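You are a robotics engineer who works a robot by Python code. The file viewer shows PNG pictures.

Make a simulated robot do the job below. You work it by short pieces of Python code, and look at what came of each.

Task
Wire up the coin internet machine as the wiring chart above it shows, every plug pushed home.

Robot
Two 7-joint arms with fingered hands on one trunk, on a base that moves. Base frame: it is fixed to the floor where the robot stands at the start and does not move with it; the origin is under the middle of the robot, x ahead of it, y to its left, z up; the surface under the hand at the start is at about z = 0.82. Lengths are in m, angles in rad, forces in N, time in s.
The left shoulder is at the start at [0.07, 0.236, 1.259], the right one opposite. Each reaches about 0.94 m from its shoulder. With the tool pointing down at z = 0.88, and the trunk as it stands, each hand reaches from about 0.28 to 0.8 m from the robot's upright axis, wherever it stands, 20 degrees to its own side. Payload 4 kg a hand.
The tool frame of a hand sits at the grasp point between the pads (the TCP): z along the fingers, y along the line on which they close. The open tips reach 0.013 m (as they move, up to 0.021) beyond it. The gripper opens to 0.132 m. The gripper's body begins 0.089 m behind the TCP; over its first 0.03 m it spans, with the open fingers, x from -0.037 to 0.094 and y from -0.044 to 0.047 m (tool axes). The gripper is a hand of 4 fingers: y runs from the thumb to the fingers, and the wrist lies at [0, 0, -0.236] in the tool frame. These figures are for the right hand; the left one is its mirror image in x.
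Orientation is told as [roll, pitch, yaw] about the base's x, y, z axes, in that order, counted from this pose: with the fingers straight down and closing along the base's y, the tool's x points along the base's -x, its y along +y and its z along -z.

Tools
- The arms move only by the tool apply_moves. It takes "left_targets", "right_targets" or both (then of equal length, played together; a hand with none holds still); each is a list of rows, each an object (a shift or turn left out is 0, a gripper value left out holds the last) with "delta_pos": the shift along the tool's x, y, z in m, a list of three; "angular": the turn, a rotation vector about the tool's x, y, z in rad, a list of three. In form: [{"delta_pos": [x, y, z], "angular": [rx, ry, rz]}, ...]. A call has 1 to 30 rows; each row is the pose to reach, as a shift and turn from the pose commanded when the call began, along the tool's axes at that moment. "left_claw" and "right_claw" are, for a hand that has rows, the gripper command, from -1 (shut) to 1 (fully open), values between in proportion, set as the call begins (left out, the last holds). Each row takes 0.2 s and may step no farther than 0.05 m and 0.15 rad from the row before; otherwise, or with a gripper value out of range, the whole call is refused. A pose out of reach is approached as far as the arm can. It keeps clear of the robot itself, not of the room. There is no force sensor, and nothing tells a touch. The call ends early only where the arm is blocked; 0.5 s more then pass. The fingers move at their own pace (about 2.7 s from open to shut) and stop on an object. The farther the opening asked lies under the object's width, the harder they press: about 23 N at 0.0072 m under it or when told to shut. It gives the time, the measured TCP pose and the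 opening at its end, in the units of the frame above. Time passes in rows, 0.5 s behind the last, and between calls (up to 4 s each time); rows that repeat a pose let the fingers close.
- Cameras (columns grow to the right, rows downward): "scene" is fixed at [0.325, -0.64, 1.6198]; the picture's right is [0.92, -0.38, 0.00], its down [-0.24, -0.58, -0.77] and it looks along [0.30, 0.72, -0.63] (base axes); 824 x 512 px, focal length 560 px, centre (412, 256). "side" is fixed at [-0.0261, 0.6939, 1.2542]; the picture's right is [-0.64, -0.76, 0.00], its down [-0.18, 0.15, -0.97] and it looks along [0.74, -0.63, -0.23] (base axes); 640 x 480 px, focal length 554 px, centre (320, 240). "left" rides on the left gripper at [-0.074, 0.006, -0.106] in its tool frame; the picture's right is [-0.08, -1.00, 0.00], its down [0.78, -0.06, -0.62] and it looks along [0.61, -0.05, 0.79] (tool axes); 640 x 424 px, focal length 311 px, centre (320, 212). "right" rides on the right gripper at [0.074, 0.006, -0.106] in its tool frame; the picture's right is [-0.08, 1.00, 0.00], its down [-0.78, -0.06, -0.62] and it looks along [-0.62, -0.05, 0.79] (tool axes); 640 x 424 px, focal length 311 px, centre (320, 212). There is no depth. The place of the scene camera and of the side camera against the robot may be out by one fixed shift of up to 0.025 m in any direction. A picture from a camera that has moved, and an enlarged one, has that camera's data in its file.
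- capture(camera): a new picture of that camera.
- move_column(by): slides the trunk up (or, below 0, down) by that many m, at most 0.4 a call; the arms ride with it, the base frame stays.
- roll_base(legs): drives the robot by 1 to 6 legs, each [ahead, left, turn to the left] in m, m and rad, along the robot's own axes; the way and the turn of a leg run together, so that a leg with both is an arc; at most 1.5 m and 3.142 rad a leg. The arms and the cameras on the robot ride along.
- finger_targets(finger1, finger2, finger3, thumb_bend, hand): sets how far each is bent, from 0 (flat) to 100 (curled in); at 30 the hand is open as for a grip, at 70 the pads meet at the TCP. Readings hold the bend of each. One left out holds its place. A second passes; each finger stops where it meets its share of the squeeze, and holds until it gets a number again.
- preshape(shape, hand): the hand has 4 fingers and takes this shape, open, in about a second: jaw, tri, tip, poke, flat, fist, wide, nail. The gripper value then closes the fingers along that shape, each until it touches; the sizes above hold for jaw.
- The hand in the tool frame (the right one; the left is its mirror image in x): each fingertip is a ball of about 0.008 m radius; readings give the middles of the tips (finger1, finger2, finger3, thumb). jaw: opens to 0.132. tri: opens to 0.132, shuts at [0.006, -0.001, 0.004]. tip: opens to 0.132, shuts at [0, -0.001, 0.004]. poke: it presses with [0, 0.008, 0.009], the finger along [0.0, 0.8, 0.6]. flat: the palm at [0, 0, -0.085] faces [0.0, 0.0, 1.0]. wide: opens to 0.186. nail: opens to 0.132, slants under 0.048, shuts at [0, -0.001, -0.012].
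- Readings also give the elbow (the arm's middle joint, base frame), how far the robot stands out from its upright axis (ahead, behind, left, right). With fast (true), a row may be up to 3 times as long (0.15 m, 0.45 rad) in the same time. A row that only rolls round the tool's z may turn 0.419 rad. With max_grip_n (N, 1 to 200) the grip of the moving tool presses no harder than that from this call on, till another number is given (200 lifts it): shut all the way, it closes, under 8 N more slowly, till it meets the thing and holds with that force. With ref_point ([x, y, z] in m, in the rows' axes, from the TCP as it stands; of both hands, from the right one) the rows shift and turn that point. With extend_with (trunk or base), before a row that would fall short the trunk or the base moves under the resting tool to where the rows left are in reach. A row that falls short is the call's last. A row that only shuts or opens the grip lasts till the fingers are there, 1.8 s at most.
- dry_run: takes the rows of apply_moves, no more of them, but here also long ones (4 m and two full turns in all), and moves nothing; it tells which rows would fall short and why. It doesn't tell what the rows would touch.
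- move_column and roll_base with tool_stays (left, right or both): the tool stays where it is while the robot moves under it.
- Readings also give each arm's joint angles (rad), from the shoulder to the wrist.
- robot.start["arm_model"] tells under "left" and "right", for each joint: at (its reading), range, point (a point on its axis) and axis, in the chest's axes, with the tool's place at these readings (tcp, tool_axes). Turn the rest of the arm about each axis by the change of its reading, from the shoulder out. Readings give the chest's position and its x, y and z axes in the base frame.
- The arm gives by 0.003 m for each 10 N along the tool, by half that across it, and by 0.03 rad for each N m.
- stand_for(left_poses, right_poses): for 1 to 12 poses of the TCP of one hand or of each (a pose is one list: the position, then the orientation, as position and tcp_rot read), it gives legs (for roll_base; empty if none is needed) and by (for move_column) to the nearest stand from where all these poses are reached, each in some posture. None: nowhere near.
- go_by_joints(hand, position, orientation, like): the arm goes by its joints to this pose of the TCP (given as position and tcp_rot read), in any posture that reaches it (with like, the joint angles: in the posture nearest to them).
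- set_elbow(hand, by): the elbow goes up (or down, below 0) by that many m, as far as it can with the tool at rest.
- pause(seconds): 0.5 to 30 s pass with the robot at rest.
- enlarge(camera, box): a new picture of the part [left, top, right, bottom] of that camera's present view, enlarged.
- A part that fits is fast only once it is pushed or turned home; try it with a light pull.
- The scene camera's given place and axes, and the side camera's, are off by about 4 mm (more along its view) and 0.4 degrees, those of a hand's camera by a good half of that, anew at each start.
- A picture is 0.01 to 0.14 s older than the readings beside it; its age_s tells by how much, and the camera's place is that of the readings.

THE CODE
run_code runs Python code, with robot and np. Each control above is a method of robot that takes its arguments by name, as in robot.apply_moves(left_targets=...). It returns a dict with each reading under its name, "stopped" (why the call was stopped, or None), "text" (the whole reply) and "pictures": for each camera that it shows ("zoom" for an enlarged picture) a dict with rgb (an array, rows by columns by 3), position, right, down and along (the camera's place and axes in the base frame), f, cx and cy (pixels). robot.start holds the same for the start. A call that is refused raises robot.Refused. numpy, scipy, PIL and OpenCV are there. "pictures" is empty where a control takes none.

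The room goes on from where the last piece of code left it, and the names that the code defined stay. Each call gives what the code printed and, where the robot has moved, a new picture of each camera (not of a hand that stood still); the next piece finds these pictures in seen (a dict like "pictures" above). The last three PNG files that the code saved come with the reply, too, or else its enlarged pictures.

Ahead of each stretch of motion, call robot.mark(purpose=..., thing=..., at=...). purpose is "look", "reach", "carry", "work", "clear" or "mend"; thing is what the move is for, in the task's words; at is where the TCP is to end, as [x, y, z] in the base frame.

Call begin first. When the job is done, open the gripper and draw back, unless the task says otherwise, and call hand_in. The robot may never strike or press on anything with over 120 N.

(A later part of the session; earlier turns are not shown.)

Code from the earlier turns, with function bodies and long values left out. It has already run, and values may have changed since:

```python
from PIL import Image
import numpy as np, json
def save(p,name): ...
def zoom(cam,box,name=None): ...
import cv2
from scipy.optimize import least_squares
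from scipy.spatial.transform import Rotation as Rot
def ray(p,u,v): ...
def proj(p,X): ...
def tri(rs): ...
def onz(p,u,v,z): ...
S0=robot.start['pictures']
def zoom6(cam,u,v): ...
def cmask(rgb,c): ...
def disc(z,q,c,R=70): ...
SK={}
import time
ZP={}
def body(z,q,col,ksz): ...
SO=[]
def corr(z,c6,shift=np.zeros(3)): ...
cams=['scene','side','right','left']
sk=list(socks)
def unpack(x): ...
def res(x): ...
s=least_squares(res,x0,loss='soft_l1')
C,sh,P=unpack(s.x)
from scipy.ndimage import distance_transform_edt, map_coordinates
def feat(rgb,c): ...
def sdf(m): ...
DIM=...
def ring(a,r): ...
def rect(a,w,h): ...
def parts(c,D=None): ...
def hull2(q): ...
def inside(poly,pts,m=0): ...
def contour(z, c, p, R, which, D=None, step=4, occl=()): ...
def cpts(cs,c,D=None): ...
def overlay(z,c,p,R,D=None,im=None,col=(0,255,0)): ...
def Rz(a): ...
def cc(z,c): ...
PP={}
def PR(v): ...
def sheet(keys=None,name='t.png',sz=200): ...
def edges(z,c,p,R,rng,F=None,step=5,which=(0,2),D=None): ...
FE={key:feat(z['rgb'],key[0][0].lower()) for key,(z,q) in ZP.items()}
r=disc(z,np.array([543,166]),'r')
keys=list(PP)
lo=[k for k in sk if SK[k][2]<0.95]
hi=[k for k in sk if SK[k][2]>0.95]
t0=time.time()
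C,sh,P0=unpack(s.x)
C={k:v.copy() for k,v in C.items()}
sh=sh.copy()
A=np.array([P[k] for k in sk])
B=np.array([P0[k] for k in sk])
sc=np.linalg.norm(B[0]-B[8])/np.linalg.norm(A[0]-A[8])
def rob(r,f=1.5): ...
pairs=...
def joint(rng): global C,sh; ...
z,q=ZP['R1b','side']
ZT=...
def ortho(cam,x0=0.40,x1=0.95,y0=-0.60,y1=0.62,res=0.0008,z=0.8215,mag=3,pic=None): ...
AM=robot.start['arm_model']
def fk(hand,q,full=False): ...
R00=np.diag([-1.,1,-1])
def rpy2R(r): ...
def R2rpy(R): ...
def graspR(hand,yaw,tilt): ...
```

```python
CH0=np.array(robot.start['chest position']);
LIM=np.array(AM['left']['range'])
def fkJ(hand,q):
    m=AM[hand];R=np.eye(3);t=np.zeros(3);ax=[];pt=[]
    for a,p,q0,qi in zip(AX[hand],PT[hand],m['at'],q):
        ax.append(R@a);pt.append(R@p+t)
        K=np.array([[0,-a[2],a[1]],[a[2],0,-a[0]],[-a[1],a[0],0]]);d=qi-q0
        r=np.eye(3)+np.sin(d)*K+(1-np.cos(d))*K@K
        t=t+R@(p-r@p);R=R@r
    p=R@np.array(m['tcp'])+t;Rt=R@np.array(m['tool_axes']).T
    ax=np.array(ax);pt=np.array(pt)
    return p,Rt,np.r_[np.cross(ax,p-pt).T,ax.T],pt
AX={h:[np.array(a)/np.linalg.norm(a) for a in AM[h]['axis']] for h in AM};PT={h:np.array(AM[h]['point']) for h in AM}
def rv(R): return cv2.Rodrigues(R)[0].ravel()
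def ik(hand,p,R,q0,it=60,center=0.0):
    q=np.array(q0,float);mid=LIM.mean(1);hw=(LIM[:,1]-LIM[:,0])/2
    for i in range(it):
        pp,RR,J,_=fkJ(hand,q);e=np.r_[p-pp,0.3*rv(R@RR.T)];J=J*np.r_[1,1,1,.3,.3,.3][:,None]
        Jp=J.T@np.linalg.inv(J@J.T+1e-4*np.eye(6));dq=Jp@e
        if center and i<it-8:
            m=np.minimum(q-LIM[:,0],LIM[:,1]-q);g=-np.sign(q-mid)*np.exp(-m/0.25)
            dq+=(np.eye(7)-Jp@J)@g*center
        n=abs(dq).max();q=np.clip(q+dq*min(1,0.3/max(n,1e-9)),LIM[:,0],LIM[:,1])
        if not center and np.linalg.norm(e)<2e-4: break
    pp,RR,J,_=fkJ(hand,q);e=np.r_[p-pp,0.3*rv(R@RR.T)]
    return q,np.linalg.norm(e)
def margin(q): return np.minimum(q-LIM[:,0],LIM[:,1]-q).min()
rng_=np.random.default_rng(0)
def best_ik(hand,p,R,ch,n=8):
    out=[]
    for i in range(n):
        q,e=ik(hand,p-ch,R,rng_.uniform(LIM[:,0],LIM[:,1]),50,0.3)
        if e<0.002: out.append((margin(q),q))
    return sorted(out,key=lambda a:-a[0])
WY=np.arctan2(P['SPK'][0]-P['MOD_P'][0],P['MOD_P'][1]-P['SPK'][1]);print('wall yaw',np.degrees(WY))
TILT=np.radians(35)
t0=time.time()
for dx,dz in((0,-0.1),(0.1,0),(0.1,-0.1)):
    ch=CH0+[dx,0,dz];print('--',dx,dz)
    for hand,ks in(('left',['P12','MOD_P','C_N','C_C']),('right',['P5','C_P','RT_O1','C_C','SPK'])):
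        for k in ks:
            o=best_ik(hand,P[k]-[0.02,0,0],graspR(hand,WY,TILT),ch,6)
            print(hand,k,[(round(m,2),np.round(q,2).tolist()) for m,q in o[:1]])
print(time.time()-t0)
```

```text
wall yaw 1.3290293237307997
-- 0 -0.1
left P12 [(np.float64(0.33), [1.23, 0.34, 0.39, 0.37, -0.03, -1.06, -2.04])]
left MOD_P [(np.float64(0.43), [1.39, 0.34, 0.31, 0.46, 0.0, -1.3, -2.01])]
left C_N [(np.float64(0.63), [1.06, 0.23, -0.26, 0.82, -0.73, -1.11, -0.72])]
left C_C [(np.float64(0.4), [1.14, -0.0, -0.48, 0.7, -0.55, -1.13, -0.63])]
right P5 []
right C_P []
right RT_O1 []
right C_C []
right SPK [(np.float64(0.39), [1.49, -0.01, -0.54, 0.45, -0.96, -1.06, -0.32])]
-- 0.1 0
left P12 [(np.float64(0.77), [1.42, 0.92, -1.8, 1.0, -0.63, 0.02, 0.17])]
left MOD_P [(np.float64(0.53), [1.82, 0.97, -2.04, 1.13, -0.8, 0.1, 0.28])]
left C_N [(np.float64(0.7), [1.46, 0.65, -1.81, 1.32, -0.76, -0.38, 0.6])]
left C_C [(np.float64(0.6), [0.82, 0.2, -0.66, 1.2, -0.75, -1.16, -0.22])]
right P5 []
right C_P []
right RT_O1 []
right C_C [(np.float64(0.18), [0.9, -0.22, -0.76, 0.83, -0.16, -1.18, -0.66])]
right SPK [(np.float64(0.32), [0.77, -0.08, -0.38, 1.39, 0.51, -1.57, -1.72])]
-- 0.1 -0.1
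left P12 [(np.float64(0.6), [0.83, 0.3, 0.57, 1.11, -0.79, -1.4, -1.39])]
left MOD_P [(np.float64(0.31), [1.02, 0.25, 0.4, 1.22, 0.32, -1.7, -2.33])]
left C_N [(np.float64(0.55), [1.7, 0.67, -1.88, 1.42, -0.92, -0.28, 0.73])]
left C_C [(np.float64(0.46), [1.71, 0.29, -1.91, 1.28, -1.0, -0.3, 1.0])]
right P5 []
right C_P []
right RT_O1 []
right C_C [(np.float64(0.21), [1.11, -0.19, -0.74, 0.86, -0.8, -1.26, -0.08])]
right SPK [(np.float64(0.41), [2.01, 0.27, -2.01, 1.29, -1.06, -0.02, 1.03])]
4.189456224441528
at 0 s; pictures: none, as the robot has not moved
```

```python
def pinch_pt(k,back=0.018):
    p,R=PR(PP[k]);return p-R[:,0]*back
for dx,dy,dz in((0.1,0,0),(0.1,0,0.1)):
    ch=CH0+[dx,dy,dz];print('--',dx,dy,dz)
    for k in keys:
        s=''
        for hand in('left','right'):
            o=best_ik(hand,pinch_pt(k),graspR(hand,PP[k][3],TILT),ch,10)
            s+=' | %s %s'%(hand,[(float(round(m,2)),np.round(q,1).tolist()) for m,q in o[:1]])
        print(k,s)
    for k in ['MOD_P','P12','AER','TIM','COIN','SPK','C_T','C_S']:
        s=''
        for hand in('left','right'):
            o=best_ik(hand,P[k]-[0.02,0,0],graspR(hand,WY,TILT),ch,8)
            s+=' | %s %s'%(hand,[(float(round(m,2)),np.round(q,1).tolist()) for m,q in o[:1]])
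        print(k,s)
# shelf edge
sc=cc(S0['scene'],'scene');sd=cc(S0['side'],'side')
for x in(0.7,0.75,0.8):
    for uv in((607,0),(824,88),(748,0),(824,35)):
        o,d=ray(sc,*uv);print(x,uv,o+d*(x-o[0])/d[0])
zoom('side',[280,0,560,210],'z1.png');zoom('scene',[560,0,824,164],'z2.png')
```

```text
-- 0.1 0 0
R1a  | left [(0.11, [0.5, 0.4, -0.4, 1.3, -0.1, -1.9, 0.3])] | right []
R1b  | left [(0.1, [1.6, 0.5, -2.3, 1.4, -1.4, -0.2, 2.5])] | right []
Y1a  | left [(0.74, [1.3, 1.0, -1.8, 1.5, -0.5, -0.2, 0.1])] | right []
Y1b  | left [(0.82, [1.2, 1.0, -1.6, 1.7, -0.6, -0.5, 0.3])] | right []
B1a  | left [(0.02, [1.7, 0.2, -2.5, 1.2, -1.3, 0.7, -2.9])] | right []
B1b  | left [(0.08, [1.7, 0.1, -2.5, 1.2, -1.3, 0.7, -2.7])] | right []
R2a  | left [] | right [(0.47, [1.0, 0.1, -1.4, 1.6, -1.0, -0.4, -0.4])]
R2b  | left [] | right [(0.48, [1.0, 0.1, -1.5, 1.7, -0.9, -0.5, -0.3])]
B2a  | left [] | right [(0.65, [1.1, 0.5, -1.5, 1.9, -0.8, -0.4, -0.2])]
B2b  | left [] | right [(0.57, [1.0, 0.5, -1.5, 1.9, -0.8, -0.5, -0.2])]
Y2a  | left [(0.52, [0.4, 0.1, -0.9, 1.7, 0.7, -1.4, -1.4])] | right [(0.57, [0.6, 0.2, -0.9, 1.6, -0.6, -1.4, -0.0])]
Y2b  | left [(0.58, [0.6, 0.2, -0.9, 1.6, -0.8, -1.4, 0.2])] | right [(0.59, [0.5, 0.2, -0.8, 1.7, -0.5, -1.4, -0.3])]
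R3a  | left [] | right []
R3b  | left [] | right [(0.15, [1.6, -0.0, -2.4, 1.0, -1.1, 1.0, -2.1])]
B3a  | left [] | right []
B3b  | left [] | right [(0.0, [1.5, -0.3, 2.6, 0.7, 1.1, 1.2, -1.0])]
Wa  | left [] | right [(0.41, [1.4, 0.5, -2.2, 0.7, -0.8, 1.0, -1.2])]
Wb  | left [] | right [(0.51, [1.5, 0.7, -2.1, 1.0, -0.8, 0.8, -1.2])]
MOD_P  | left [(0.57, [1.7, 1.0, -1.8, 1.1, -0.9, 0.0, 0.2])] | right []
P12  | left [(0.81, [1.4, 0.9, -1.7, 1.0, -0.7, -0.0, 0.1])] | right []
AER  | left [(0.44, [1.8, 0.4, -1.9, 1.3, -1.0, -0.3, 1.0])] | right [(0.11, [1.5, -0.3, -1.2, 0.5, -1.1, -0.8, 0.5])]
TIM  | left [(0.41, [1.8, 0.1, -2.0, 1.1, -1.1, -0.2, 1.1])] | right [(0.42, [1.8, 0.0, -1.9, 1.1, -1.0, -0.2, 1.1])]
COIN  | left [(0.37, [1.3, -0.0, -1.5, 0.8, -0.9, -0.7, 0.6])] | right [(0.55, [1.4, 0.2, -1.7, 1.0, -0.9, -0.5, 0.7])]
SPK  | left [(0.12, [1.7, -0.3, -1.8, 0.6, -1.1, -0.2, 0.9])] | right [(0.47, [1.8, 0.3, -1.9, 1.3, -1.0, -0.2, 1.0])]
C_T  | left [(0.64, [1.4, 0.5, -1.8, 1.3, -0.8, -0.4, 0.7])] | right []
C_S  | left [(0.64, [1.5, 0.4, -1.9, 1.3, -0.8, -0.4, 0.8])] | right [(0.03, [1.1, -0.4, -0.9, 0.5, -0.3, -1.0, -0.4])]
-- 0.1 0 0.1
R1a  | left [(0.16, [1.3, 0.3, -2.1, 0.6, -1.3, -0.3, 2.2])] | right []
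R1b  | left [(0.32, [0.4, 0.4, -0.7, 1.3, 0.7, -1.7, -0.3])] | right []
Y1a  | left [(0.85, [0.6, 0.8, -0.9, 1.3, -0.6, -0.3, -0.4])] | right []
Y1b  | left [(1.0, [0.8, 0.9, -1.3, 1.4, -0.5, -0.5, -0.0])] | right []
B1a  | left [(0.09, [1.3, -0.3, 2.2, 0.8, 1.2, 0.8, -1.0])] | right []
B1b  | left [(0.0, [1.4, -0.4, 2.3, 1.0, 1.1, 0.8, -1.1])] | right []
R2a  | left [(0.0, [0.2, 0.4, -0.8, 1.8, -0.1, -2.0, 0.8])] | right [(0.44, [0.9, 0.0, -1.7, 1.4, -0.7, -0.3, -0.5])]
R2b  | left [(0.04, [1.5, 0.0, -2.5, 1.8, -1.3, -0.2, -3.0])] | right [(0.47, [0.9, 0.1, -1.6, 1.5, -0.7, -0.5, -0.5])]
B2a  | left [(0.09, [0.5, 0.1, -1.1, 1.4, -0.0, -1.9, 0.6])] | right [(0.87, [1.0, 0.5, -1.7, 1.6, -0.5, -0.4, -0.4])]
B2b  | left [(0.03, [0.4, 0.2, -1.1, 1.5, -0.1, -2.0, 0.7])] | right [(0.66, [0.5, 0.4, -1.0, 1.7, -0.8, -0.7, -0.8])]
Y2a  | left [(0.75, [0.8, 0.3, -1.4, 1.5, -0.6, -1.1, 0.4])] | right [(0.59, [1.0, 0.2, -1.6, 1.3, -0.7, -1.0, 0.7])]
Y2b  | left [(0.64, [0.8, 0.2, -1.4, 1.4, -0.6, -1.1, 0.4])] | right [(0.66, [0.5, 0.3, -1.0, 1.5, -0.0, -1.2, -0.5])]
R3a  | left [] | right [(0.12, [0.8, -0.3, 0.0, 0.4, -0.4, -1.9, 2.2])]
R3b  | left [] | right [(0.09, [0.9, -0.3, -0.2, 0.2, 1.2, -1.9, 0.8])]
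B3a  | left [] | right [(0.02, [0.7, -0.1, -0.5, 0.6, 0.5, -2.0, 1.0])]
B3b  | left [] | right [(0.12, [0.9, -0.1, -0.2, 0.4, -0.7, -1.9, 1.8])]
Wa  | left [] | right [(0.14, [1.0, 0.2, 0.7, 0.2, 0.0, -1.4, 2.5])]
Wb  | left [] | right [(0.45, [1.2, 0.5, -2.1, 0.6, -0.7, 1.0, -1.2])]
MOD_P  | left [(0.51, [1.1, 0.9, -0.9, 1.0, -1.0, -0.3, -0.2])] | right []
P12  | left [(0.7, [1.2, 0.8, -1.8, 0.7, -0.4, 0.1, 0.2])] | right []
AER  | left [(0.39, [0.6, -0.0, -0.3, 1.4, 0.1, -1.4, -1.4])] | right [(0.13, [1.0, -0.3, -0.8, 0.8, -0.2, -1.2, -0.6])]
TIM  | left [(0.47, [1.5, 0.1, -1.8, 1.0, -1.0, -0.4, 0.9])] | right [(0.45, [1.1, 0.0, -1.0, 1.0, -0.9, -1.0, 0.2])]
COIN  | left [(0.3, [1.0, -0.1, -1.3, 0.6, -0.5, -0.8, 0.1])] | right [(0.5, [1.1, 0.1, -1.4, 0.8, -0.6, -0.7, 0.2])]
SPK  | left [(0.15, [0.9, -0.3, -0.7, 0.9, -0.1, -1.3, -0.7])] | right [(0.52, [1.5, 0.3, -1.7, 1.2, -0.9, -0.5, 0.7])]
C_T  | left [(0.79, [0.7, 0.4, -0.8, 1.1, -0.6, -0.9, -0.3])] | right []
C_S  | left [(0.73, [0.8, 0.3, -0.9, 1.1, -0.6, -0.9, -0.2])] | right []
0.7 (607, 0) [ 0.7    -0.1963  1.4672]
0.7 (824, 88) [ 0.7    -0.4252  1.4659]
0.7 (748, 0) [ 0.7    -0.3465  1.5022]
0.7 (824, 35) [ 0.7    -0.4102  1.4958]
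0.75 (607, 0) [ 0.75   -0.1373  1.4486]
0.75 (824, 88) [ 0.75   -0.3957  1.447 ]
0.75 (748, 0) [ 0.75   -0.3068  1.4881]
0.75 (824, 35) [ 0.75   -0.3787  1.4808]
0.8 (607, 0) [ 0.8    -0.0783  1.4299]
0.8 (824, 88) [ 0.8    -0.3661  1.4282]
0.8 (748, 0) [ 0.8    -0.2671  1.4739]
0.8 (824, 35) [ 0.8    -0.3472  1.4658]
at 0 s; pictures: z1.png, z2.png
```

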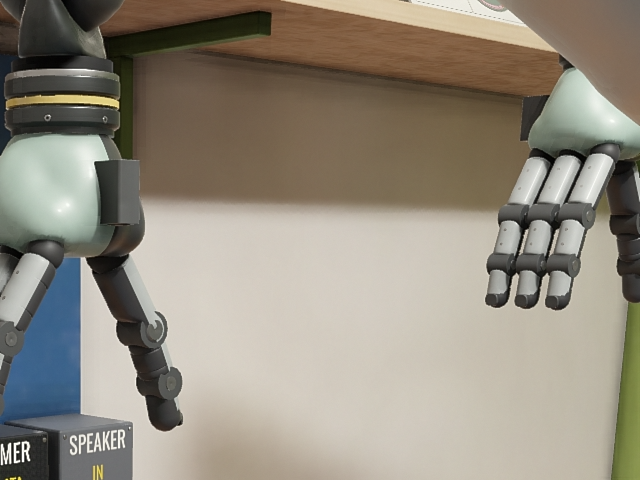

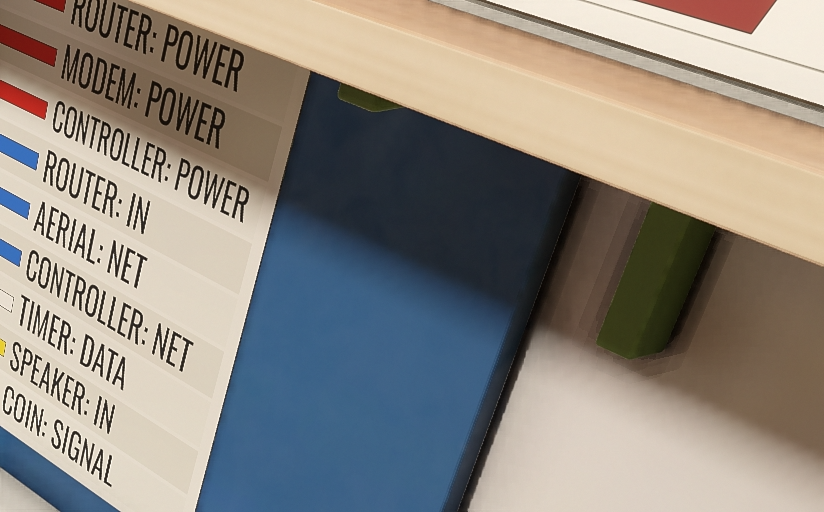

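```python
robot.mark(purpose='reach',thing='red power lead plug',at=[0.70,0.40,0.83])
r=robot.preshape(shape='tip',hand='left')
print(r['text'])
z1=zoom('side',[200,20,385,215],'z1.png')
```

```text
t: 0.9
left_position: [0.5013, 0.2497, 1.1553]
left_tcp_rot: [0.0, 0.002, 0.0]
left_grip_width: 0.1319
left_shape: tip
left_bend: [5.0, 30.0, 5.0, 25.0]
left_fingertips: [[-0.0237, 0.0987, -0.0089], [-0.0005, 0.0743, 0.0052], [0.0231, 0.0998, -0.0093], [0.0003, -0.0758, 0.0029]]
left_joint angles: [2.423, 0.684, -2.121, 1.826, -1.463, 0.618, -2.149]
left_elbow: [0.2729, 0.4332, 1.4645]
right_position: [0.447, -0.1883, 1.2198]
right_tcp_rot: [0.0, 0.002, 0.0]
right_grip_width: 0.1319
right_shape: jaw
right_bend: [30.0, 30.0, 30.0, 30.0]
right_fingertips: [[0.0238, 0.0742, 0.0055], [0.0009, 0.0741, 0.0046], [-0.023, 0.0739, 0.005], [0.0011, -0.0751, 0.0041]]
right_joint angles: [-0.538, 2.557, 1.07, 1.929, -1.436, 0.819, 1.178]
right_elbow: [0.2401, -0.4037, 1.513]
trunk travel left (down, up): [-0.739, 0.201]
robot x, y, heading: [0.0005, -0.0018, 0.005]
stands out: [0.601, 0.288, 0.516, 0.482]
chest position: [0.0041, 0.0007, 1.2578]
chest axes: [[1.0, 0.0, -0.0032], [0.0, 1.0, -0.0002], [0.0032, 0.0002, 1.0]]
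at 1 s; pictures: scene, side, z1.png
```

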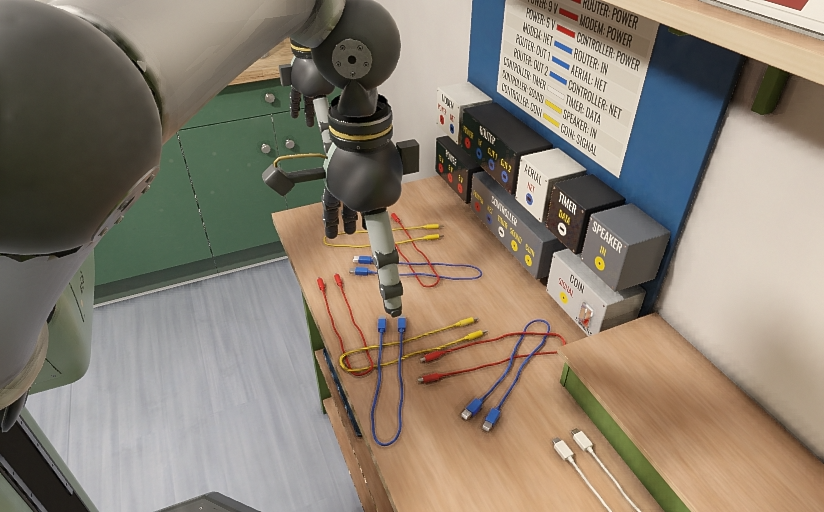

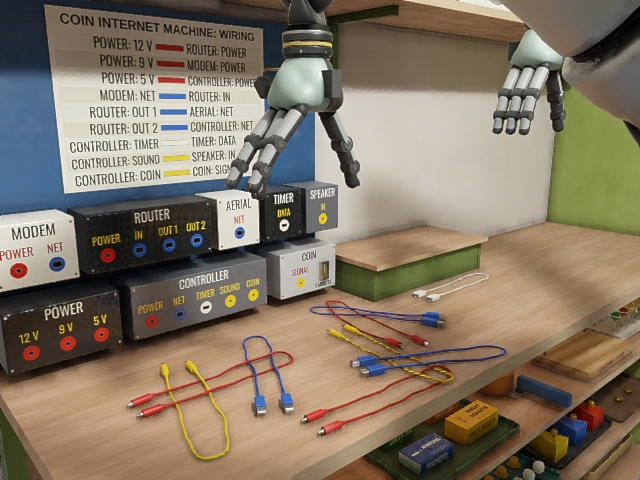

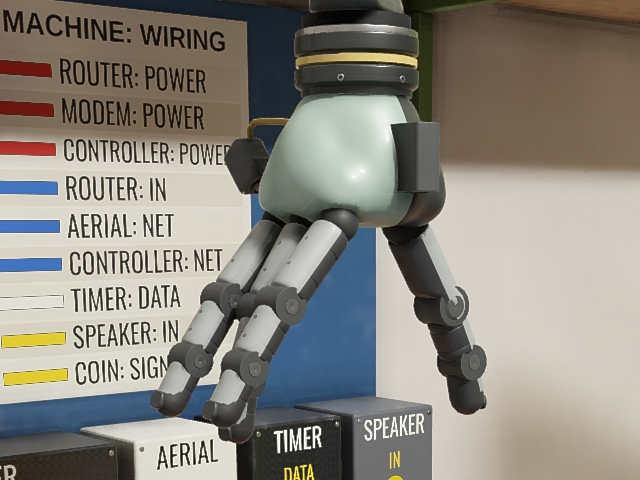

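```python
def bfk(hand,Q):
    m=AM[hand];N=len(Q);R=np.tile(np.eye(3),(N,1,1));t=np.zeros((N,3));ax=[];pt=[]
    for i,(a,p,q0) in enumerate(zip(AX[hand],PT[hand],m['at'])):
        ax.append(R@a);pt.append(R@p+t)
        K=np.array([[0,-a[2],a[1]],[a[2],0,-a[0]],[-a[1],a[0],0]]);d=(Q[:,i]-q0)[:,None,None]
        r=np.eye(3)+np.sin(d)*K+(1-np.cos(d))*(K@K)
        t=t+(R@(p-r@p)[:,:,None])[:,:,0];R=R@r
    p=R@np.array(m['tcp'])+t;Rt=R@np.array(m['tool_axes']).T
    ax=np.stack(ax,1);pt=np.stack(pt,1)
    J=np.concatenate([np.cross(ax,p[:,None]-pt),0.3*ax],2).transpose(0,2,1)
    return p,Rt,J,pt
LIM2=LIM.copy();LIM2[1,0]=-0.3
def bik(hand,p,R,Q,it,center=0.3):
    Q=Q.copy();mid=LIM2.mean(1)
    for i in range(it+1):
        pp,RR,J,_=bfk(hand,Q);e=np.c_[p-pp,0.3*Rot.from_matrix(R@RR.transpose(0,2,1)).as_rotvec()]
        if i==it: break
        Jp=J.transpose(0,2,1)@np.linalg.inv(J@J.transpose(0,2,1)+1e-4*np.eye(6));dq=(Jp@e[:,:,None])[:,:,0]
        if i<it-2:
            m=np.minimum(Q-LIM2[:,0],LIM2[:,1]-Q);g=-np.sign(Q-mid)*np.exp(-m/0.25)
            dq+=((np.eye(7)-Jp@J)@g[:,:,None])[:,:,0]*center
        n=abs(dq).max(1,keepdims=True);Q=np.clip(Q+dq*np.minimum(1,0.3/np.maximum(n,1e-9)),LIM2[:,0],LIM2[:,1])
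    er=np.linalg.norm(e,axis=1)
    return Q,np.minimum(Q-LIM2[:,0],LIM2[:,1]-Q).min(1)-np.maximum(er-0.002,0)*20
def tochest(ST,p,R):
    Rb=Rot.from_euler('z',ST[:,2:3]).as_matrix();ch=np.c_[ST[:,0],ST[:,1],CH0[2]+ST[:,3]]
    Rt=Rb.transpose(0,2,1)
    return (Rt@(p-ch)[:,:,None])[:,:,0],Rt@R
import itertools
ST=np.array(list(itertools.product([0.0,0.09],np.arange(-0.3,0.41,0.1),np.radians([-45,-30,-15,0,15,30,45]),[-0.05,0.05,0.15])))
def score(hand,ST,pk,yaw,sock,tilt):
    best=np.full(len(ST),-9.)
    for seed in([1.4,0.5,-1.8,1.2,-0.8,-0.3,0.5],[0.7,0.4,-0.7,1.3,-0.3,-1.1,-0.3]):
        p0=sock-[0.02,0,0]
        Q,m=bik(hand,*tochest(ST,p0,graspR(hand,WY,tilt)),np.tile(seed,(len(ST),1)),20)
        n=max(4,int(abs(yaw)/0.25))
        for t in np.linspace(0,1,n+1)[1:]:
            Q,m2=bik(hand,*tochest(ST,p0+(pk-p0)*t,graspR(hand,WY+(yaw-WY)*t,tilt)),Q,6);m=np.minimum(m,m2)
        best=np.maximum(best,m)
    return best
plan=[('R1a','P9'),('R1b','MOD_P'),('Y1b','C_S'),('Y1a','SPK'),('Wa','C_T'),('Wb','TIM'),('B2a','C_N'),('B2b','RT_O2'),('Y2a','C_C'),('Y2b','COIN'),('R2a','C_P'),('R2b','P5'),('R3b','P12'),('R3a','RT_P'),('B1a','MOD_N'),('B1b','RT_IN'),('B3a','RT_O1'),('B3b','AER')]
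SC={};t0=time.time()
for k,sname in plan:
    y=PP[k][3]
    for hand in('left','right'):
        ys=[y] if abs(y)<2.3 else [y,y-2*np.pi]
        sc_=np.max([score(hand,ST,pinch_pt(k),yy,P[sname],np.radians(30)) for yy in ys],0);SC[k,hand]=sc_
        i=np.argsort(-sc_)[:3]
        print(k,sname,hand,(sc_>0.2).sum(),[(float(round(sc_[j],2)),np.round(ST[j]*[1,1,57.3,1],2).tolist()) for j in i])
print(time.time()-t0)
```

```text
R1a P9 left 43 [(0.51, [0.09, 0.0, -45.0, 0.15]), (0.47, [0.0, 0.1, -45.0, 0.15]), (0.47, [0.09, 0.0, -30.0, 0.15])]
R1a P9 right 38 [(0.71, [0.09, 0.4, 45.0, 0.15]), (0.67, [0.0, 0.4, 45.0, 0.15]), (0.64, [0.09, 0.4, 30.0, 0.15])]
R1b MOD_P left 49 [(0.56, [0.09, -0.1, -30.0, 0.15]), (0.49, [0.09, 0.0, 0.0, 0.15]), (0.48, [0.0, 0.1, -15.0, 0.15])]
R1b MOD_P right 27 [(0.57, [0.09, 0.2, 45.0, 0.15]), (0.49, [0.0, 0.4, 30.0, 0.15]), (0.47, [0.0, 0.3, 45.0, 0.15])]
Y1b C_S left 142 [(0.89, [0.0, 0.2, -45.0, 0.15]), (0.88, [0.09, 0.1, -30.0, 0.15]), (0.84, [0.0, 0.0, -30.0, 0.15])]
Y1b C_S right 84 [(0.84, [0.0, 0.2, 45.0, 0.15]), (0.82, [0.0, 0.4, 30.0, 0.15]), (0.8, [0.09, 0.4, 30.0, 0.15])]
Y1a SPK left 69 [(0.68, [0.0, 0.1, -45.0, 0.15]), (0.62, [0.0, 0.0, -30.0, 0.15]), (0.61, [0.0, 0.0, -45.0, 0.15])]
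Y1a SPK right 47 [(0.65, [0.0, 0.3, 30.0, 0.15]), (0.63, [0.09, 0.4, 15.0, 0.15]), (0.63, [0.0, 0.3, 45.0, 0.15])]
Wa C_T left 5 [(0.35, [0.09, -0.3, -30.0, 0.15]), (0.28, [0.09, -0.2, -45.0, 0.15]), (0.25, [0.0, -0.3, -30.0, 0.05])]
Wa C_T right 19 [(0.65, [0.09, 0.0, 45.0, 0.15]), (0.52, [0.0, 0.0, 45.0, 0.05]), (0.52, [0.09, -0.1, 45.0, 0.15])]
Wb TIM left 3 [(0.34, [0.0, -0.3, -45.0, 0.15]), (0.23, [0.09, -0.3, -30.0, 0.15]), (0.23, [0.09, -0.2, -30.0, 0.15])]
Wb TIM right 51 [(0.52, [0.09, 0.1, 30.0, 0.15]), (0.51, [0.0, -0.1, 30.0, 0.15]), (0.48, [0.0, -0.1, 45.0, 0.15])]
B2a C_N left 26 [(0.46, [0.09, -0.3, -30.0, 0.15]), (0.42, [0.09, -0.2, -30.0, 0.15]), (0.4, [0.09, -0.2, -45.0, 0.15])]
B2a C_N right 71 [(0.74, [0.0, 0.3, 30.0, 0.15]), (0.73, [0.09, 0.4, 15.0, 0.15]), (0.69, [0.0, 0.4, 30.0, 0.05])]
B2b RT_O2 left 38 [(0.53, [0.09, -0.3, -30.0, 0.15]), (0.49, [0.09, -0.3, 0.0, 0.15]), (0.48, [0.0, -0.3, -30.0, 0.15])]
B2b RT_O2 right 78 [(0.63, [0.0, 0.4, 15.0, 0.15]), (0.59, [0.09, 0.4, 0.0, 0.15]), (0.59, [0.0, 0.3, 15.0, 0.15])]
Y2a C_C left 135 [(0.89, [0.0, 0.1, -45.0, 0.15]), (0.85, [0.09, -0.1, -15.0, 0.15]), (0.84, [0.0, -0.1, -30.0, 0.15])]
Y2a C_C right 120 [(0.88, [0.0, 0.1, 45.0, 0.15]), (0.86, [0.0, 0.0, 45.0, 0.15]), (0.84, [0.09, 0.3, 15.0, 0.15])]
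Y2b COIN left 102 [(0.94, [0.0, 0.0, -45.0, 0.15]), (0.85, [0.0, -0.1, -45.0, 0.15]), (0.83, [0.09, -0.2, -15.0, 0.15])]
Y2b COIN right 140 [(0.89, [0.0, -0.1, 45.0, 0.15]), (0.87, [0.0, 0.0, 45.0, 0.15]), (0.84, [0.09, 0.2, 15.0, 0.15])]
R2a C_P left 24 [(0.57, [0.09, -0.3, -30.0, 0.05]), (0.53, [0.0, -0.2, -45.0, 0.05]), (0.53, [0.09, -0.2, -30.0, 0.15])]
R2a C_P right 58 [(0.74, [0.0, 0.4, 30.0, 0.15]), (0.71, [0.09, 0.4, 15.0, 0.15]), (0.7, [0.0, 0.3, 30.0, 0.15])]
R2b P5 left 9 [(0.42, [0.09, -0.1, -30.0, 0.15]), (0.34, [0.09, -0.1, -15.0, 0.15]), (0.32, [0.09, -0.2, -30.0, 0.05])]
R2b P5 right 32 [(0.72, [0.0, 0.4, 30.0, 0.15]), (0.62, [0.0, 0.4, 45.0, 0.15]), (0.59, [0.0, 0.3, 45.0, 0.15])]
R3b P12 left 15 [(0.4, [0.09, 0.1, -45.0, 0.15]), (0.34, [0.09, 0.0, -45.0, 0.15]), (0.34, [0.09, 0.0, -30.0, 0.15])]
R3b P12 right 11 [(0.51, [0.09, 0.3, 45.0, 0.15]), (0.46, [0.09, 0.4, 45.0, 0.15]), (0.42, [0.09, 0.2, 45.0, 0.15])]
R3a RT_P left 26 [(0.45, [0.09, 0.1, -45.0, 0.15]), (0.41, [0.09, -0.1, -30.0, 0.15]), (0.41, [0.09, -0.2, -30.0, 0.15])]
R3a RT_P right 15 [(0.37, [0.09, 0.3, 45.0, 0.15]), (0.35, [0.09, 0.0, 45.0, 0.15]), (0.34, [0.09, 0.2, 30.0, 0.15])]
B1a MOD_N left 24 [(0.34, [0.09, 0.3, -45.0, 0.15]), (0.34, [0.09, 0.1, -45.0, -0.05]), (0.34, [0.09, 0.0, -45.0, -0.05])]
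B1a MOD_N right 35 [(0.49, [0.0, 0.4, 45.0, 0.15]), (0.45, [0.0, 0.3, 45.0, 0.15]), (0.41, [0.09, 0.4, 15.0, 0.15])]
B1b RT_IN left 35 [(0.38, [0.09, 0.3, -45.0, 0.15]), (0.34, [0.09, 0.0, -30.0, 0.15]), (0.34, [0.09, -0.1, -45.0, 0.05])]
B1b RT_IN right 54 [(0.61, [0.0, 0.4, 45.0, 0.15]), (0.56, [0.09, 0.4, 45.0, 0.15]), (0.52, [0.0, 0.3, 45.0, 0.15])]
B3a RT_O1 left 45 [(0.6, [0.09, 0.0, -45.0, 0.15]), (0.56, [0.09, -0.1, -45.0, 0.15]), (0.54, [0.09, -0.1, -30.0, 0.15])]
B3a RT_O1 right 10 [(0.37, [0.09, -0.1, 45.0, 0.15]), (0.32, [0.09, 0.0, 45.0, 0.15]), (0.3, [0.09, 0.4, 45.0, 0.15])]
B3b AER left 50 [(0.69, [0.09, -0.1, -45.0, 0.15]), (0.65, [0.09, -0.2, -45.0, 0.15]), (0.61, [0.09, 0.0, -45.0, 0.15])]
B3b AER right 18 [(0.3, [0.09, -0.1, 45.0, 0.15]), (0.3, [0.09, 0.2, 0.0, 0.15]), (0.29, [0.09, 0.4, 45.0, 0.05])]
32.60163617134094
at 1 s; pictures: none, as the robot has not moved
```

```python
ST=np.array(list(itertools.product([0.04,0.09],np.arange(-0.25,0.36,0.075),np.radians([-55,-45,-35,-20,0,20,35,45,55]),[0.12,0.19])))
SC={};t0=time.time()
for k,sname in plan:
    y=PP[k][3]
    for hand in('left','right'):
        ys=[y] if abs(y)<2.3 else [y,y-2*np.pi]
        SC[k,hand]=np.max([score(hand,ST,pinch_pt(k),yy,P[sname],np.radians(30)) for yy in ys],0)
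names=[k for k,_ in plan];print(names)
for hand in('left','right','both'):
    M=np.array([SC[k,hand] if hand!='both' else np.maximum(SC[k,'left'],SC[k,'right']) for k in names]).T
    v=np.clip(M,0,0.3).sum(1)
    for j in np.argsort(-v)[:6]: print(hand,np.round(ST[j]*[1,1,57.3,1],2),np.round(M[j],2).tolist())
```

```text
['R1a', 'R1b', 'Y1b', 'Y1a', 'Wa', 'Wb', 'B2a', 'B2b', 'Y2a', 'Y2b', 'R2a', 'R2b', 'R3b', 'R3a', 'B1a', 'B1b', 'B3a', 'B3b']
left [  0.09  -0.02 -45.     0.19] [0.58, 0.45, 0.67, 0.53, -1.57, -1.03, 0.32, 0.31, 0.79, 0.83, 0.4, 0.32, 0.28, 0.49, 0.21, 0.29, 0.64, 0.64]
left [  0.09  -0.02 -35.     0.19] [0.66, 0.57, 0.74, 0.63, -2.38, -2.1, 0.3, 0.28, 0.87, 0.88, 0.39, 0.41, 0.37, 0.45, 0.2, 0.29, 0.47, 0.48]
left [  0.09   0.05 -45.     0.19] [0.49, 0.43, 0.7, 0.49, -2.7, -2.31, 0.24, 0.22, 0.85, 0.86, 0.33, 0.35, 0.48, 0.51, 0.32, 0.4, 0.55, 0.55]
left [  0.04   0.05 -55.     0.19] [0.55, 0.4, 0.66, 0.48, -2.6, -1.94, 0.3, 0.28, 0.83, 0.93, 0.39, 0.37, 0.23, 0.47, 0.24, 0.37, 0.55, 0.55]
left [  0.09   0.05 -55.     0.19] [0.43, 0.36, 0.63, 0.42, -1.98, -1.68, 0.27, 0.26, 0.77, 0.84, 0.38, 0.31, 0.49, 0.44, 0.18, 0.4, 0.63, 0.68]
left [  0.04   0.05 -45.     0.19] [0.62, 0.5, 0.74, 0.62, -3.4, -2.94, 0.28, 0.26, 0.95, 0.89, 0.33, 0.34, 0.31, 0.35, 0.26, 0.36, 0.25, 0.21]
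right [ 0.04  0.28 55.    0.19] [0.75, 0.67, 0.76, 0.44, -4.56, -3.07, 0.53, 0.4, 0.67, 0.59, 0.64, 0.59, 0.62, 0.44, 0.47, 0.6, 0.31, 0.37]
right [ 0.09  0.35 45.    0.19] [0.76, 0.58, 0.77, 0.51, -4.46, -3.69, 0.53, 0.42, 0.66, 0.62, 0.63, 0.58, 0.43, 0.43, 0.44, 0.6, 0.33, 0.37]
right [ 0.09  0.28 55.    0.19] [0.84, 0.56, 0.7, 0.43, -3.79, -3.46, 0.52, 0.37, 0.63, 0.56, 0.62, 0.57, 0.55, 0.47, 0.4, 0.56, 0.3, 0.29]
right [ 0.04  0.28 45.    0.19] [0.66, 0.65, 0.9, 0.66, -3.71, -3.51, 0.57, 0.5, 0.74, 0.69, 0.67, 0.64, 0.39, 0.31, 0.47, 0.55, 0.28, 0.4]
right [ 0.09  0.35 35.    0.19] [0.66, 0.63, 0.9, 0.67, -3.57, -3.07, 0.58, 0.51, 0.74, 0.72, 0.68, 0.62, 0.37, 0.28, 0.43, 0.55, 0.3, 0.37]
right [ 0.09  0.2  55.    0.19] [0.78, 0.6, 0.79, 0.53, -2.26, -1.59, 0.53, 0.46, 0.68, 0.62, 0.6, 0.55, 0.66, 0.4, 0.37, 0.45, 0.25, 0.31]
both [ 0.09  0.35 45.    0.19] [0.76, 0.58, 0.77, 0.51, -4.46, -3.69, 0.53, 0.42, 0.66, 0.62, 0.63, 0.58, 0.43, 0.43, 0.44, 0.6, 0.33, 0.37]
both [ 0.04  0.28 55.    0.19] [0.75, 0.67, 0.76, 0.44, -4.56, -3.07, 0.53, 0.4, 0.67, 0.59, 0.64, 0.59, 0.62, 0.44, 0.47, 0.6, 0.31, 0.37]
both [ 0.09  0.28 55.    0.19] [0.84, 0.56, 0.7, 0.43, -3.79, -3.46, 0.52, 0.37, 0.63, 0.56, 0.62, 0.57, 0.55, 0.47, 0.4, 0.56, 0.3, 0.29]
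both [ 0.04  0.28 45.    0.19] [0.66, 0.65, 0.9, 0.66, -3.71, -3.51, 0.57, 0.5, 0.74, 0.69, 0.67, 0.64, 0.39, 0.31, 0.47, 0.55, 0.28, 0.4]
both [ 0.09  0.35 35.    0.19] [0.66, 0.63, 0.9, 0.67, -3.57, -3.07, 0.58, 0.51, 0.74, 0.72, 0.68, 0.62, 0.37, 0.28, 0.43, 0.55, 0.3, 0.37]
both [ 0.09  0.2  55.    0.19] [0.78, 0.6, 0.79, 0.53, -2.26, -1.59, 0.53, 0.46, 0.68, 0.62, 0.6, 0.55, 0.66, 0.4, 0.37, 0.45, 0.25, 0.31]
at 1 s; pictures: none, as the robot has not moved
```

```python
from scipy.spatial.transform import Slerp
from scipy.interpolate import PchipInterpolator
LAST=r
def pose(hand,r=None):
    r=LAST if r is None else r
    return np.array(r[hand+'_position'],float),rpy2R(r[hand+'_tcp_rot'])
CMD={h:pose(h,robot.start) for h in('left','right')}
def torows(hand,L):
    p0,R0=CMD[hand]
    return [{'delta_pos':(R0.T@(p-p0)).tolist(),'angular':Rot.from_matrix(R0.T@R).as_rotvec().tolist()} for p,R in L]
for tgt in([0.22,-0.42,1.02],[0.2,-0.45,1.1]):
    d=robot.dry_run(right_targets=torows('right',[(np.array(tgt),CMD['right'][1])]));print(d['text'])
# shelf front lower edge: planes from two cameras
def plane(cam,a,b):
    o,d1=ray(cam,*a);o,d2=ray(cam,*b);n=np.cross(d1,d2);return n/np.linalg.norm(n),o
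zs=cc(zoom('side',[280,0,560,210]),'side')
n1,o1=plane(sc,(607,0),(824,88));n2,o2=plane(zs,(285,0),(560,63))
for y in(-0.5,-0.2,0.2):
    A=np.array([n1,n2,[0,1,0]]);print(np.linalg.solve(A,[n1@o1,n2@o2,y]))
```

```text
right hand would fall short: row 1 (row 1: joint 4, 5 at its end (1 is at the shoulder); short by 0.163 m and 0.0 rad; the last pose is in reach with the trunk moved by -0.15 m; with extend_with the robot looks for a place from which the rows are in reach)
right fingertips at the last pose, as now bent (base frame): [[0.196, -0.346, 1.015], [0.219, -0.346, 1.015], [0.242, -0.346, 1.015], [0.219, -0.495, 1.016]]
right hand would fall short: row 1 (row 1: joint 4, 5 at its end (1 is at the shoulder); short by 0.127 m and 0.0 rad; the last pose is in reach with the trunk moved by -0.05 m; with extend_with the robot looks for a place from which the rows are in reach)
right fingertips at the last pose, as now bent (base frame): [[0.176, -0.376, 1.095], [0.199, -0.376, 1.095], [0.222, -0.376, 1.095], [0.199, -0.525, 1.096]]
[ 0.7576 -0.5     1.4435]
[ 0.7468 -0.2     1.4494]
[0.7324 0.2    1.4573]
at 1 s; pictures: scene, side, 148_zoom.png
```

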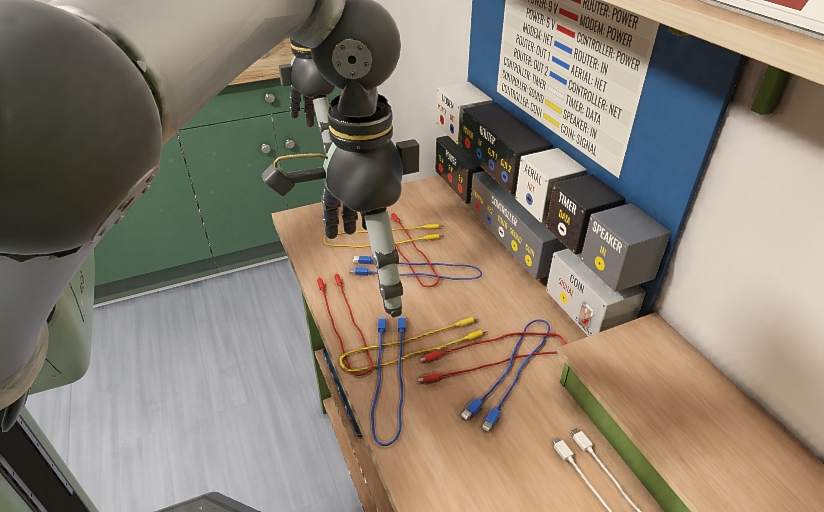

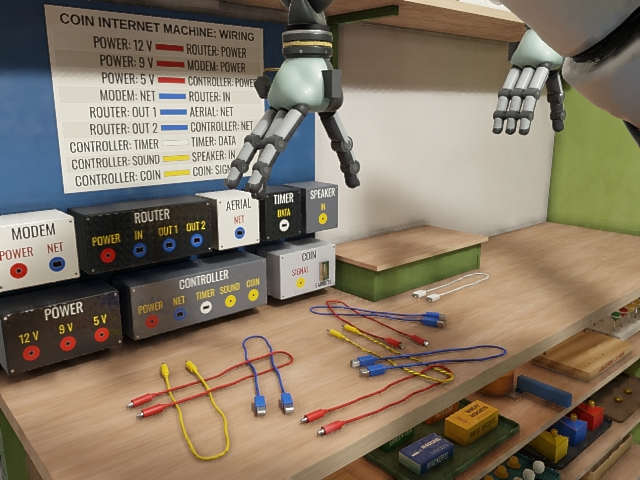

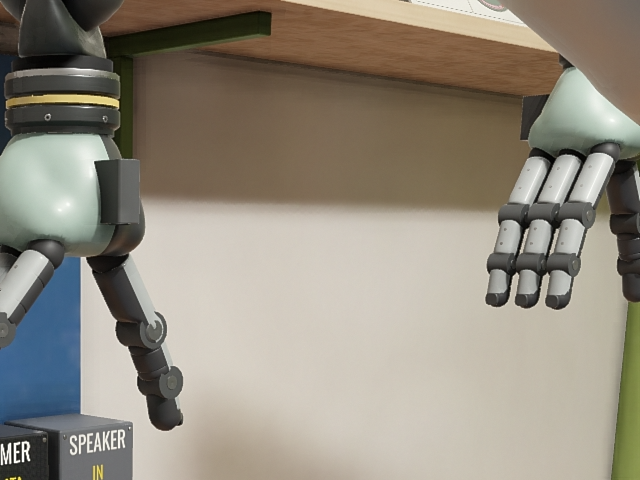

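```python
for tgt,yw in(([0.22,-0.62,1.1],-1.0),([0.15,-0.62,1.05],-1.2),([0.28,-0.6,1.05],-0.9),([0.2,-0.66,1.0],-1.0)):
    d=robot.dry_run(right_targets=torows('right',[(np.array(tgt),Rz(yw)@CMD['right'][1])]));print(tgt,d['text'])
print(d.keys())
```

```text
[0.22, -0.62, 1.1] every row is in reach
right fingertips at the last pose, as now bent (base frame): [[0.269, -0.561, 1.095], [0.281, -0.58, 1.095], [0.294, -0.6, 1.095], [0.156, -0.661, 1.095]]
[0.15, -0.62, 1.05] every row is in reach
right fingertips at the last pose, as now bent (base frame): [[0.21, -0.572, 1.045], [0.218, -0.593, 1.045], [0.227, -0.615, 1.045], [0.079, -0.647, 1.045]]
[0.28, -0.6, 1.05] every row is in reach
right fingertips at the last pose, as now bent (base frame): [[0.323, -0.536, 1.045], [0.337, -0.554, 1.045], [0.352, -0.572, 1.045], [0.221, -0.647, 1.046]]
[0.2, -0.66, 1.0] every row is in reach
right fingertips at the last pose, as now bent (base frame): [[0.249, -0.601, 0.995], [0.262, -0.62, 0.995], [0.274, -0.64, 0.995], [0.136, -0.701, 0.995]]
dict_keys(['stopped', 'text', 'every row is in reach', 'right fingertips at the last pose, as now bent (base frame)', 'pictures'])
at 1 s; pictures: scene, side
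```

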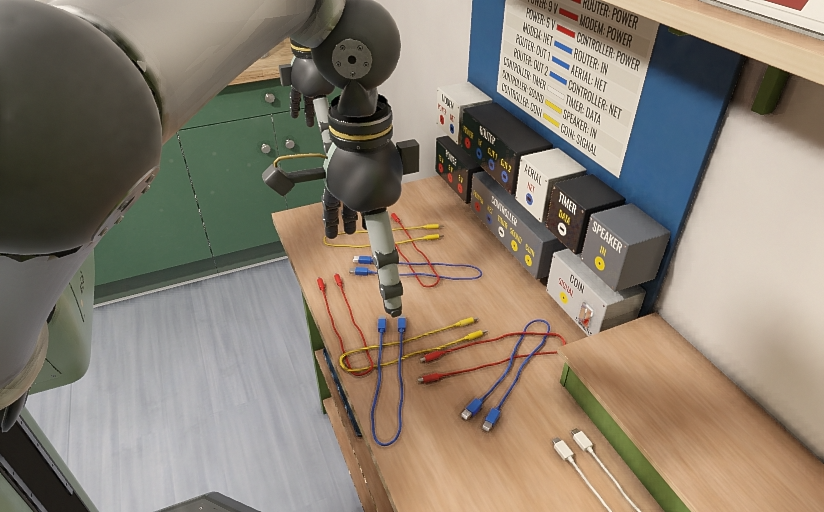

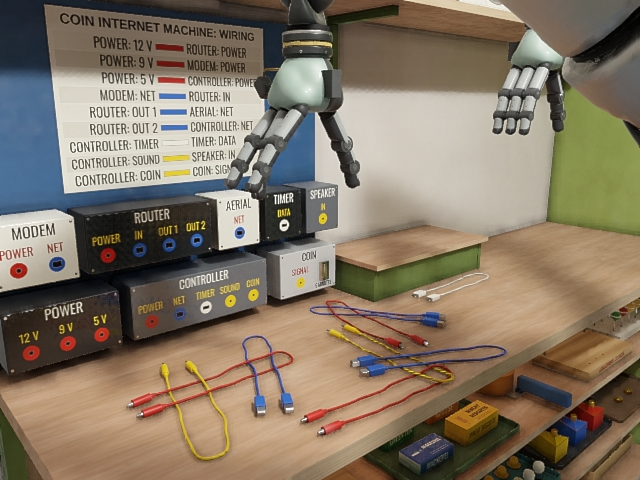

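```python
def path(start,wps,v=0.2,w=0.65,ease=True,nmin=2,maxrows=None):
    """smooth timed rows through waypoints [(p,R)], consecutive R less than pi apart"""
    pts=[start]+list(wps);Pp=np.array([a for a,b in pts]);Rs=Rot.from_matrix(np.array([b for a,b in pts]))
    seg=[max(np.linalg.norm(Pp[i+1]-Pp[i])/v,(Rs[i+1]*Rs[i].inv()).magnitude()/w,1e-3) for i in range(len(wps))]
    s=np.r_[0,np.cumsum(seg)];f=PchipInterpolator(s,Pp) if len(s)>2 else (lambda u:Pp[0]+np.outer(u/s[-1],Pp[1]-Pp[0]))
    sl=Slerp(s,Rs);n=max(nmin,int(np.ceil(s[-1]/0.2))+(2 if ease else 0))
    while True:
        wt=np.ones(n)
        if ease and n>=6: wt[[0,-1]]=0.35;wt[[1,-2]]=0.75
        elif ease and n>=3: wt[[0,-1]]=0.55
        u=np.clip(np.cumsum(wt)/wt.sum()*s[-1],0,s[-1]);pp=f(u);rr=sl(u)
        dp=np.linalg.norm(np.diff(np.r_[Pp[:1],pp],axis=0),axis=1).max()
        allr=Rot.concatenate([Rs[0],rr]);dr=(allr[1:]*allr[:-1].inv()).magnitude().max()
        if dp<0.0485 and dr<0.146: break
        n+=1
    return list(zip(pp,rr.as_matrix()))
def brief(r,hand='left'):
    p,R=pose(hand,r);pc,Rc=CMD[hand]
    print('t',r['t'],'stopped',r['stopped'],'| pos',p,'err mm',np.round((p-pc)*1000,1),'rot err',np.round(rv(R@Rc.T),4),'| grip',r[hand+'_grip_width'],'q',r[hand+'_joint angles'],'chest z',r['chest position'][2])
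def run(L,hand='left',claw=None,quiet=False,**kw):
    global LAST
    for i in range(0,len(L),30):
        part=L[i:i+30];a={hand+'_targets':torows(hand,part)}
        if claw is not None and i==0: a[hand+'_claw']=claw
        r=robot.apply_moves(**a,**kw);LAST=r
        if r['stopped']:
            print('STOPPED',r['stopped']);print(r['text']);CMD[hand]=pose(hand,r);return r
        CMD[hand]=part[-1]
    if not quiet: brief(r,hand)
    return r
def dry(wps,hand='left'):
    return robot.dry_run(**{hand+'_targets':torows(hand,wps)})['text']
robot.mark(purpose='clear',thing='idle right hand, out of the way of the wiring',at=[0.15,-0.62,1.05])
r=run(path(CMD['right'],[(np.array([0.34,-0.45,1.16]),Rz(-0.6)@CMD['right'][1]),(np.array([0.15,-0.62,1.05]),Rz(-1.2)@CMD['right'][1])],v=0.23),'right')
robot.mark(purpose='reach',thing='yellow lead plug',at=[0.745,0.302,0.83])
r=robot.move_column(by=0.19,tool_stays='left');print(r['stopped'],r['left_position'],r['chest position'])
r=robot.roll_base(legs=[[0.086,0.022,-0.62]],tool_stays='left');LAST=r
print(r['text'])
```

```text
t 5.0 stopped None | pos [ 0.1504 -0.6209  1.0495] err mm [ 0.4 -0.9 -0.5] rot err [0.0019 0.0007 0.    ] | grip 0.1319 q [0.768, 2.445, -1.117, 2.087, -1.15, 0.443, 1.079] chest z 1.2592
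None [0.5002, 0.2492, 1.1543] [0.0013, -0.0011, 1.4478]
t: 11.4
left_position: [0.5027, 0.2484, 1.156]
left_tcp_rot: [0.005, -0.003, 0.0]
left_grip_width: 0.1319
left_shape: tip
left_bend: [0.0, 30.0, 0.0, 30.0]
left_fingertips: [[-0.0227, 0.1035, -0.0126], [-0.0005, 0.0743, 0.0052], [0.0231, 0.1029, -0.012], [0.0002, -0.0755, 0.0044]]
left_joint angles: [2.313, 1.339, -2.327, 2.323, -1.447, 0.093, -1.906]
left_elbow: [0.3666, 0.4972, 1.5051]
right_position: [-0.0012, -0.6332, 1.2394]
right_tcp_rot: [0.003, 0.004, -1.507]
right_grip_width: 0.1319
right_shape: jaw
right_bend: [30.0, 30.0, 30.0, 30.0]
right_fingertips: [[0.0238, 0.0742, 0.0055], [0.0009, 0.0741, 0.0046], [-0.023, 0.0739, 0.005], [0.0011, -0.0751, 0.0041]]
right_joint angles: [0.761, 2.449, -1.117, 2.089, -1.143, 0.445, 1.082]
right_elbow: [-0.1861, -0.4244, 1.6388]
trunk travel left (down, up): [-0.929, 0.011]
robot x, y, heading: [0.0447, 0.004, -0.313]
stands out: [0.458, 0.288, 0.644, 0.666]
chest position: [0.0465, 0.0026, 1.4494]
chest axes: [[0.9529, -0.3032, -0.0014], [0.3032, 0.9529, 0.0005], [0.0012, -0.0009, 1.0]]
cut short: leg 1
at 11 s; pictures: scene, right, side
```

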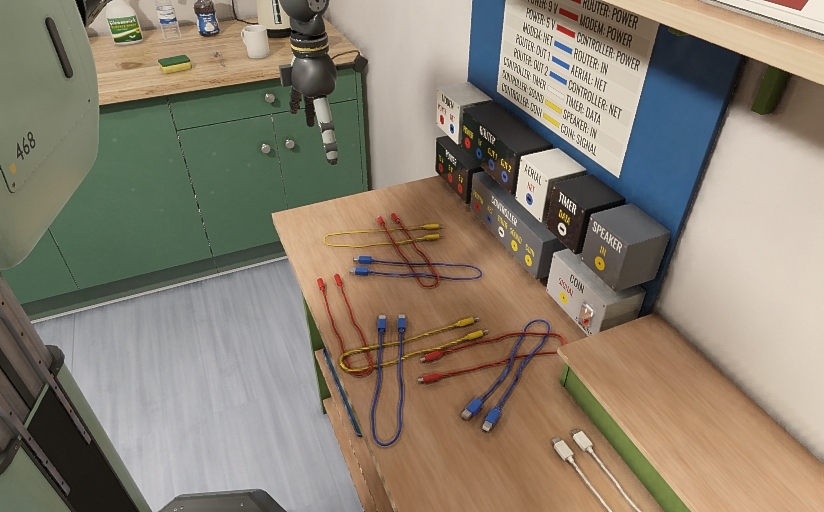

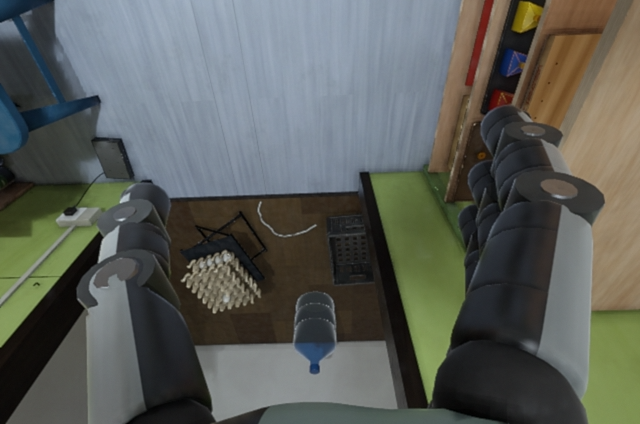

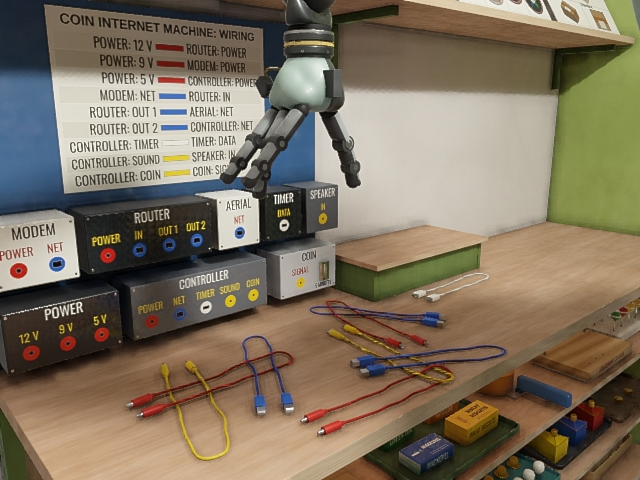

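```python
r=robot.roll_base(legs=[[0.042,0.017,-0.30]]);LAST=r
print(r['stopped'],r.get('cut short'),r['robot x, y, heading'],r['left_position'],r['left_tcp_rot'],r['left_joint angles'])
CMD={h:pose(h,r) for h in('left','right')}
def gR(yaw,tilt=np.radians(35),roll=np.radians(3)):
    # left hand; roll about the plug axis lifts the spare fingers (on the plug's right)
    d=np.array([np.cos(yaw),np.sin(yaw),0])
    return Rot.from_rotvec(-roll*d).as_matrix()@graspR('left',yaw,tilt)
print(gR(0)@[0,0.1,0])
# refresh the plugs with the clear scene view
def fitplug(c,v0,views,rngs=(0.004,0.002,0.001),zfix=None,roll=False,prior=None,which=(0,2),sig_pitch=0.1):
    v=np.array(v0,float);F=[feat(z['rgb'],c) for z in views]
    for rng in rngs:
        p,R=PR(v);E=[]
        for z,f in zip(views,F):
            cs,tg=edges(z,c,p,R,rng,f,step=4,which=which)
            if len(cs)>2: E.append((z,cpts(cs,c),cs[:,4:6],tg,((p-z['position'])@z['along'])/z['f'],1/np.sqrt(max(len(cs),60)/60)))
        def rs(x):
            p,R=PR(x);r=[w*rob(((proj(z,p+X@R.T)-tg)*n).sum(1)*s/0.0003,1.0) for z,X,n,tg,s,w in E]
            r.append([(x[5]-v0[5])/(0.3 if roll else 1e-4),(x[4]-v0[4])/sig_pitch]);r.append((x[:3]-v0[:3])/0.02)
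            if zfix is not None: r.append([((p-R[:,0]*DIM[c][0]/2)[2]-zfix)/0.0004])
            if prior is not None: r.append(prior(p,R))
            return np.concatenate(r)
        s=least_squares(rs,v,x_scale=[1e-3]*3+[0.05]*3);v=s.x
    return v,[(len(e[1]),float(np.round(np.median(abs(((proj(e[0],PR(v)[0]+e[1]@PR(v)[1].T)-e[3])*e[2]).sum(1)*e[4]))*1000,2))) for e in E]
def look(cam,X,mag=6):
    base=S0[cam] if cam in('scene','side') else robot.capture(camera=cam)['pictures'][cam]
    u,v=proj(cc(base,cam),X)
    W,H=(824,512) if cam=='scene' else ((640,480) if cam=='side' else (640,424))
    w,h=W/mag,H/mag;l=min(max(u-w/2,0),W-w);t=min(max(v-h/2,0),H-h)
    raw=zoom(cam,[int(l),int(t),int(l+w),int(t+h)]);z=cc(raw,cam);z['raw']=raw;z['cam']=cam
    return z
def show(views,c,v,name='t.png',size=0.07,sz=420,extra=None):
    p,R=PR(v);tl=[]
    for z in views:
        im=overlay(z,c,p,R)
        if extra: im=extra(z,im)
        q=proj(z,p-R[:,0]*0.008);s=size*z['f']/((p-z['position'])@z['along'])
        tl.append(cv2.resize(cv2.getRectSubPix(im,(int(s),int(s)),(float(q[0]),float(q[1]))),(sz,sz),interpolation=cv2.INTER_CUBIC if s<sz else cv2.INTER_AREA))
    im=np.hstack(tl)
    if name: Image.fromarray(im).save(name)
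    return im
ims=[]
for k in('Y1b','Y1a'):
    c=k[0].lower();vw=[look(cam,pinch_pt(k,0.01)) for cam in('scene','side')]
    v0=PP[k].copy()
    if k=='Y1b': v0[3]=np.radians(-14);v0[:2]+=[-0.001,-0.001]
    v,info=fitplug(c,v0,vw,zfix=ZT+DIM[c][2]/2);PP[k]=v;print(k,v[:3],np.degrees(v[3:]),info);ims.append(show(vw,c,v,None))
Image.fromarray(np.vstack(ims)).save('t.png')
```

```text
None None [0.0902, 0.0028, -0.606] [0.598, 0.0972, 1.1556] [0.005, -0.001, -0.303] [2.313, 1.335, -2.327, 2.321, -1.445, 0.093, -1.908]
[ 0.     -0.0999  0.0052]
Y1b [0.7664 0.2993 0.8244] [-8.374   2.3783  0.    ] [(53, 0.16), (41, 0.1)]
Y1a [0.7826 0.3362 0.8243] [-18.9572  -0.3507   0.    ] [(49, 0.12), (44, 0.09)]
at 13 s; pictures: scene, right, left, side, t.png
```

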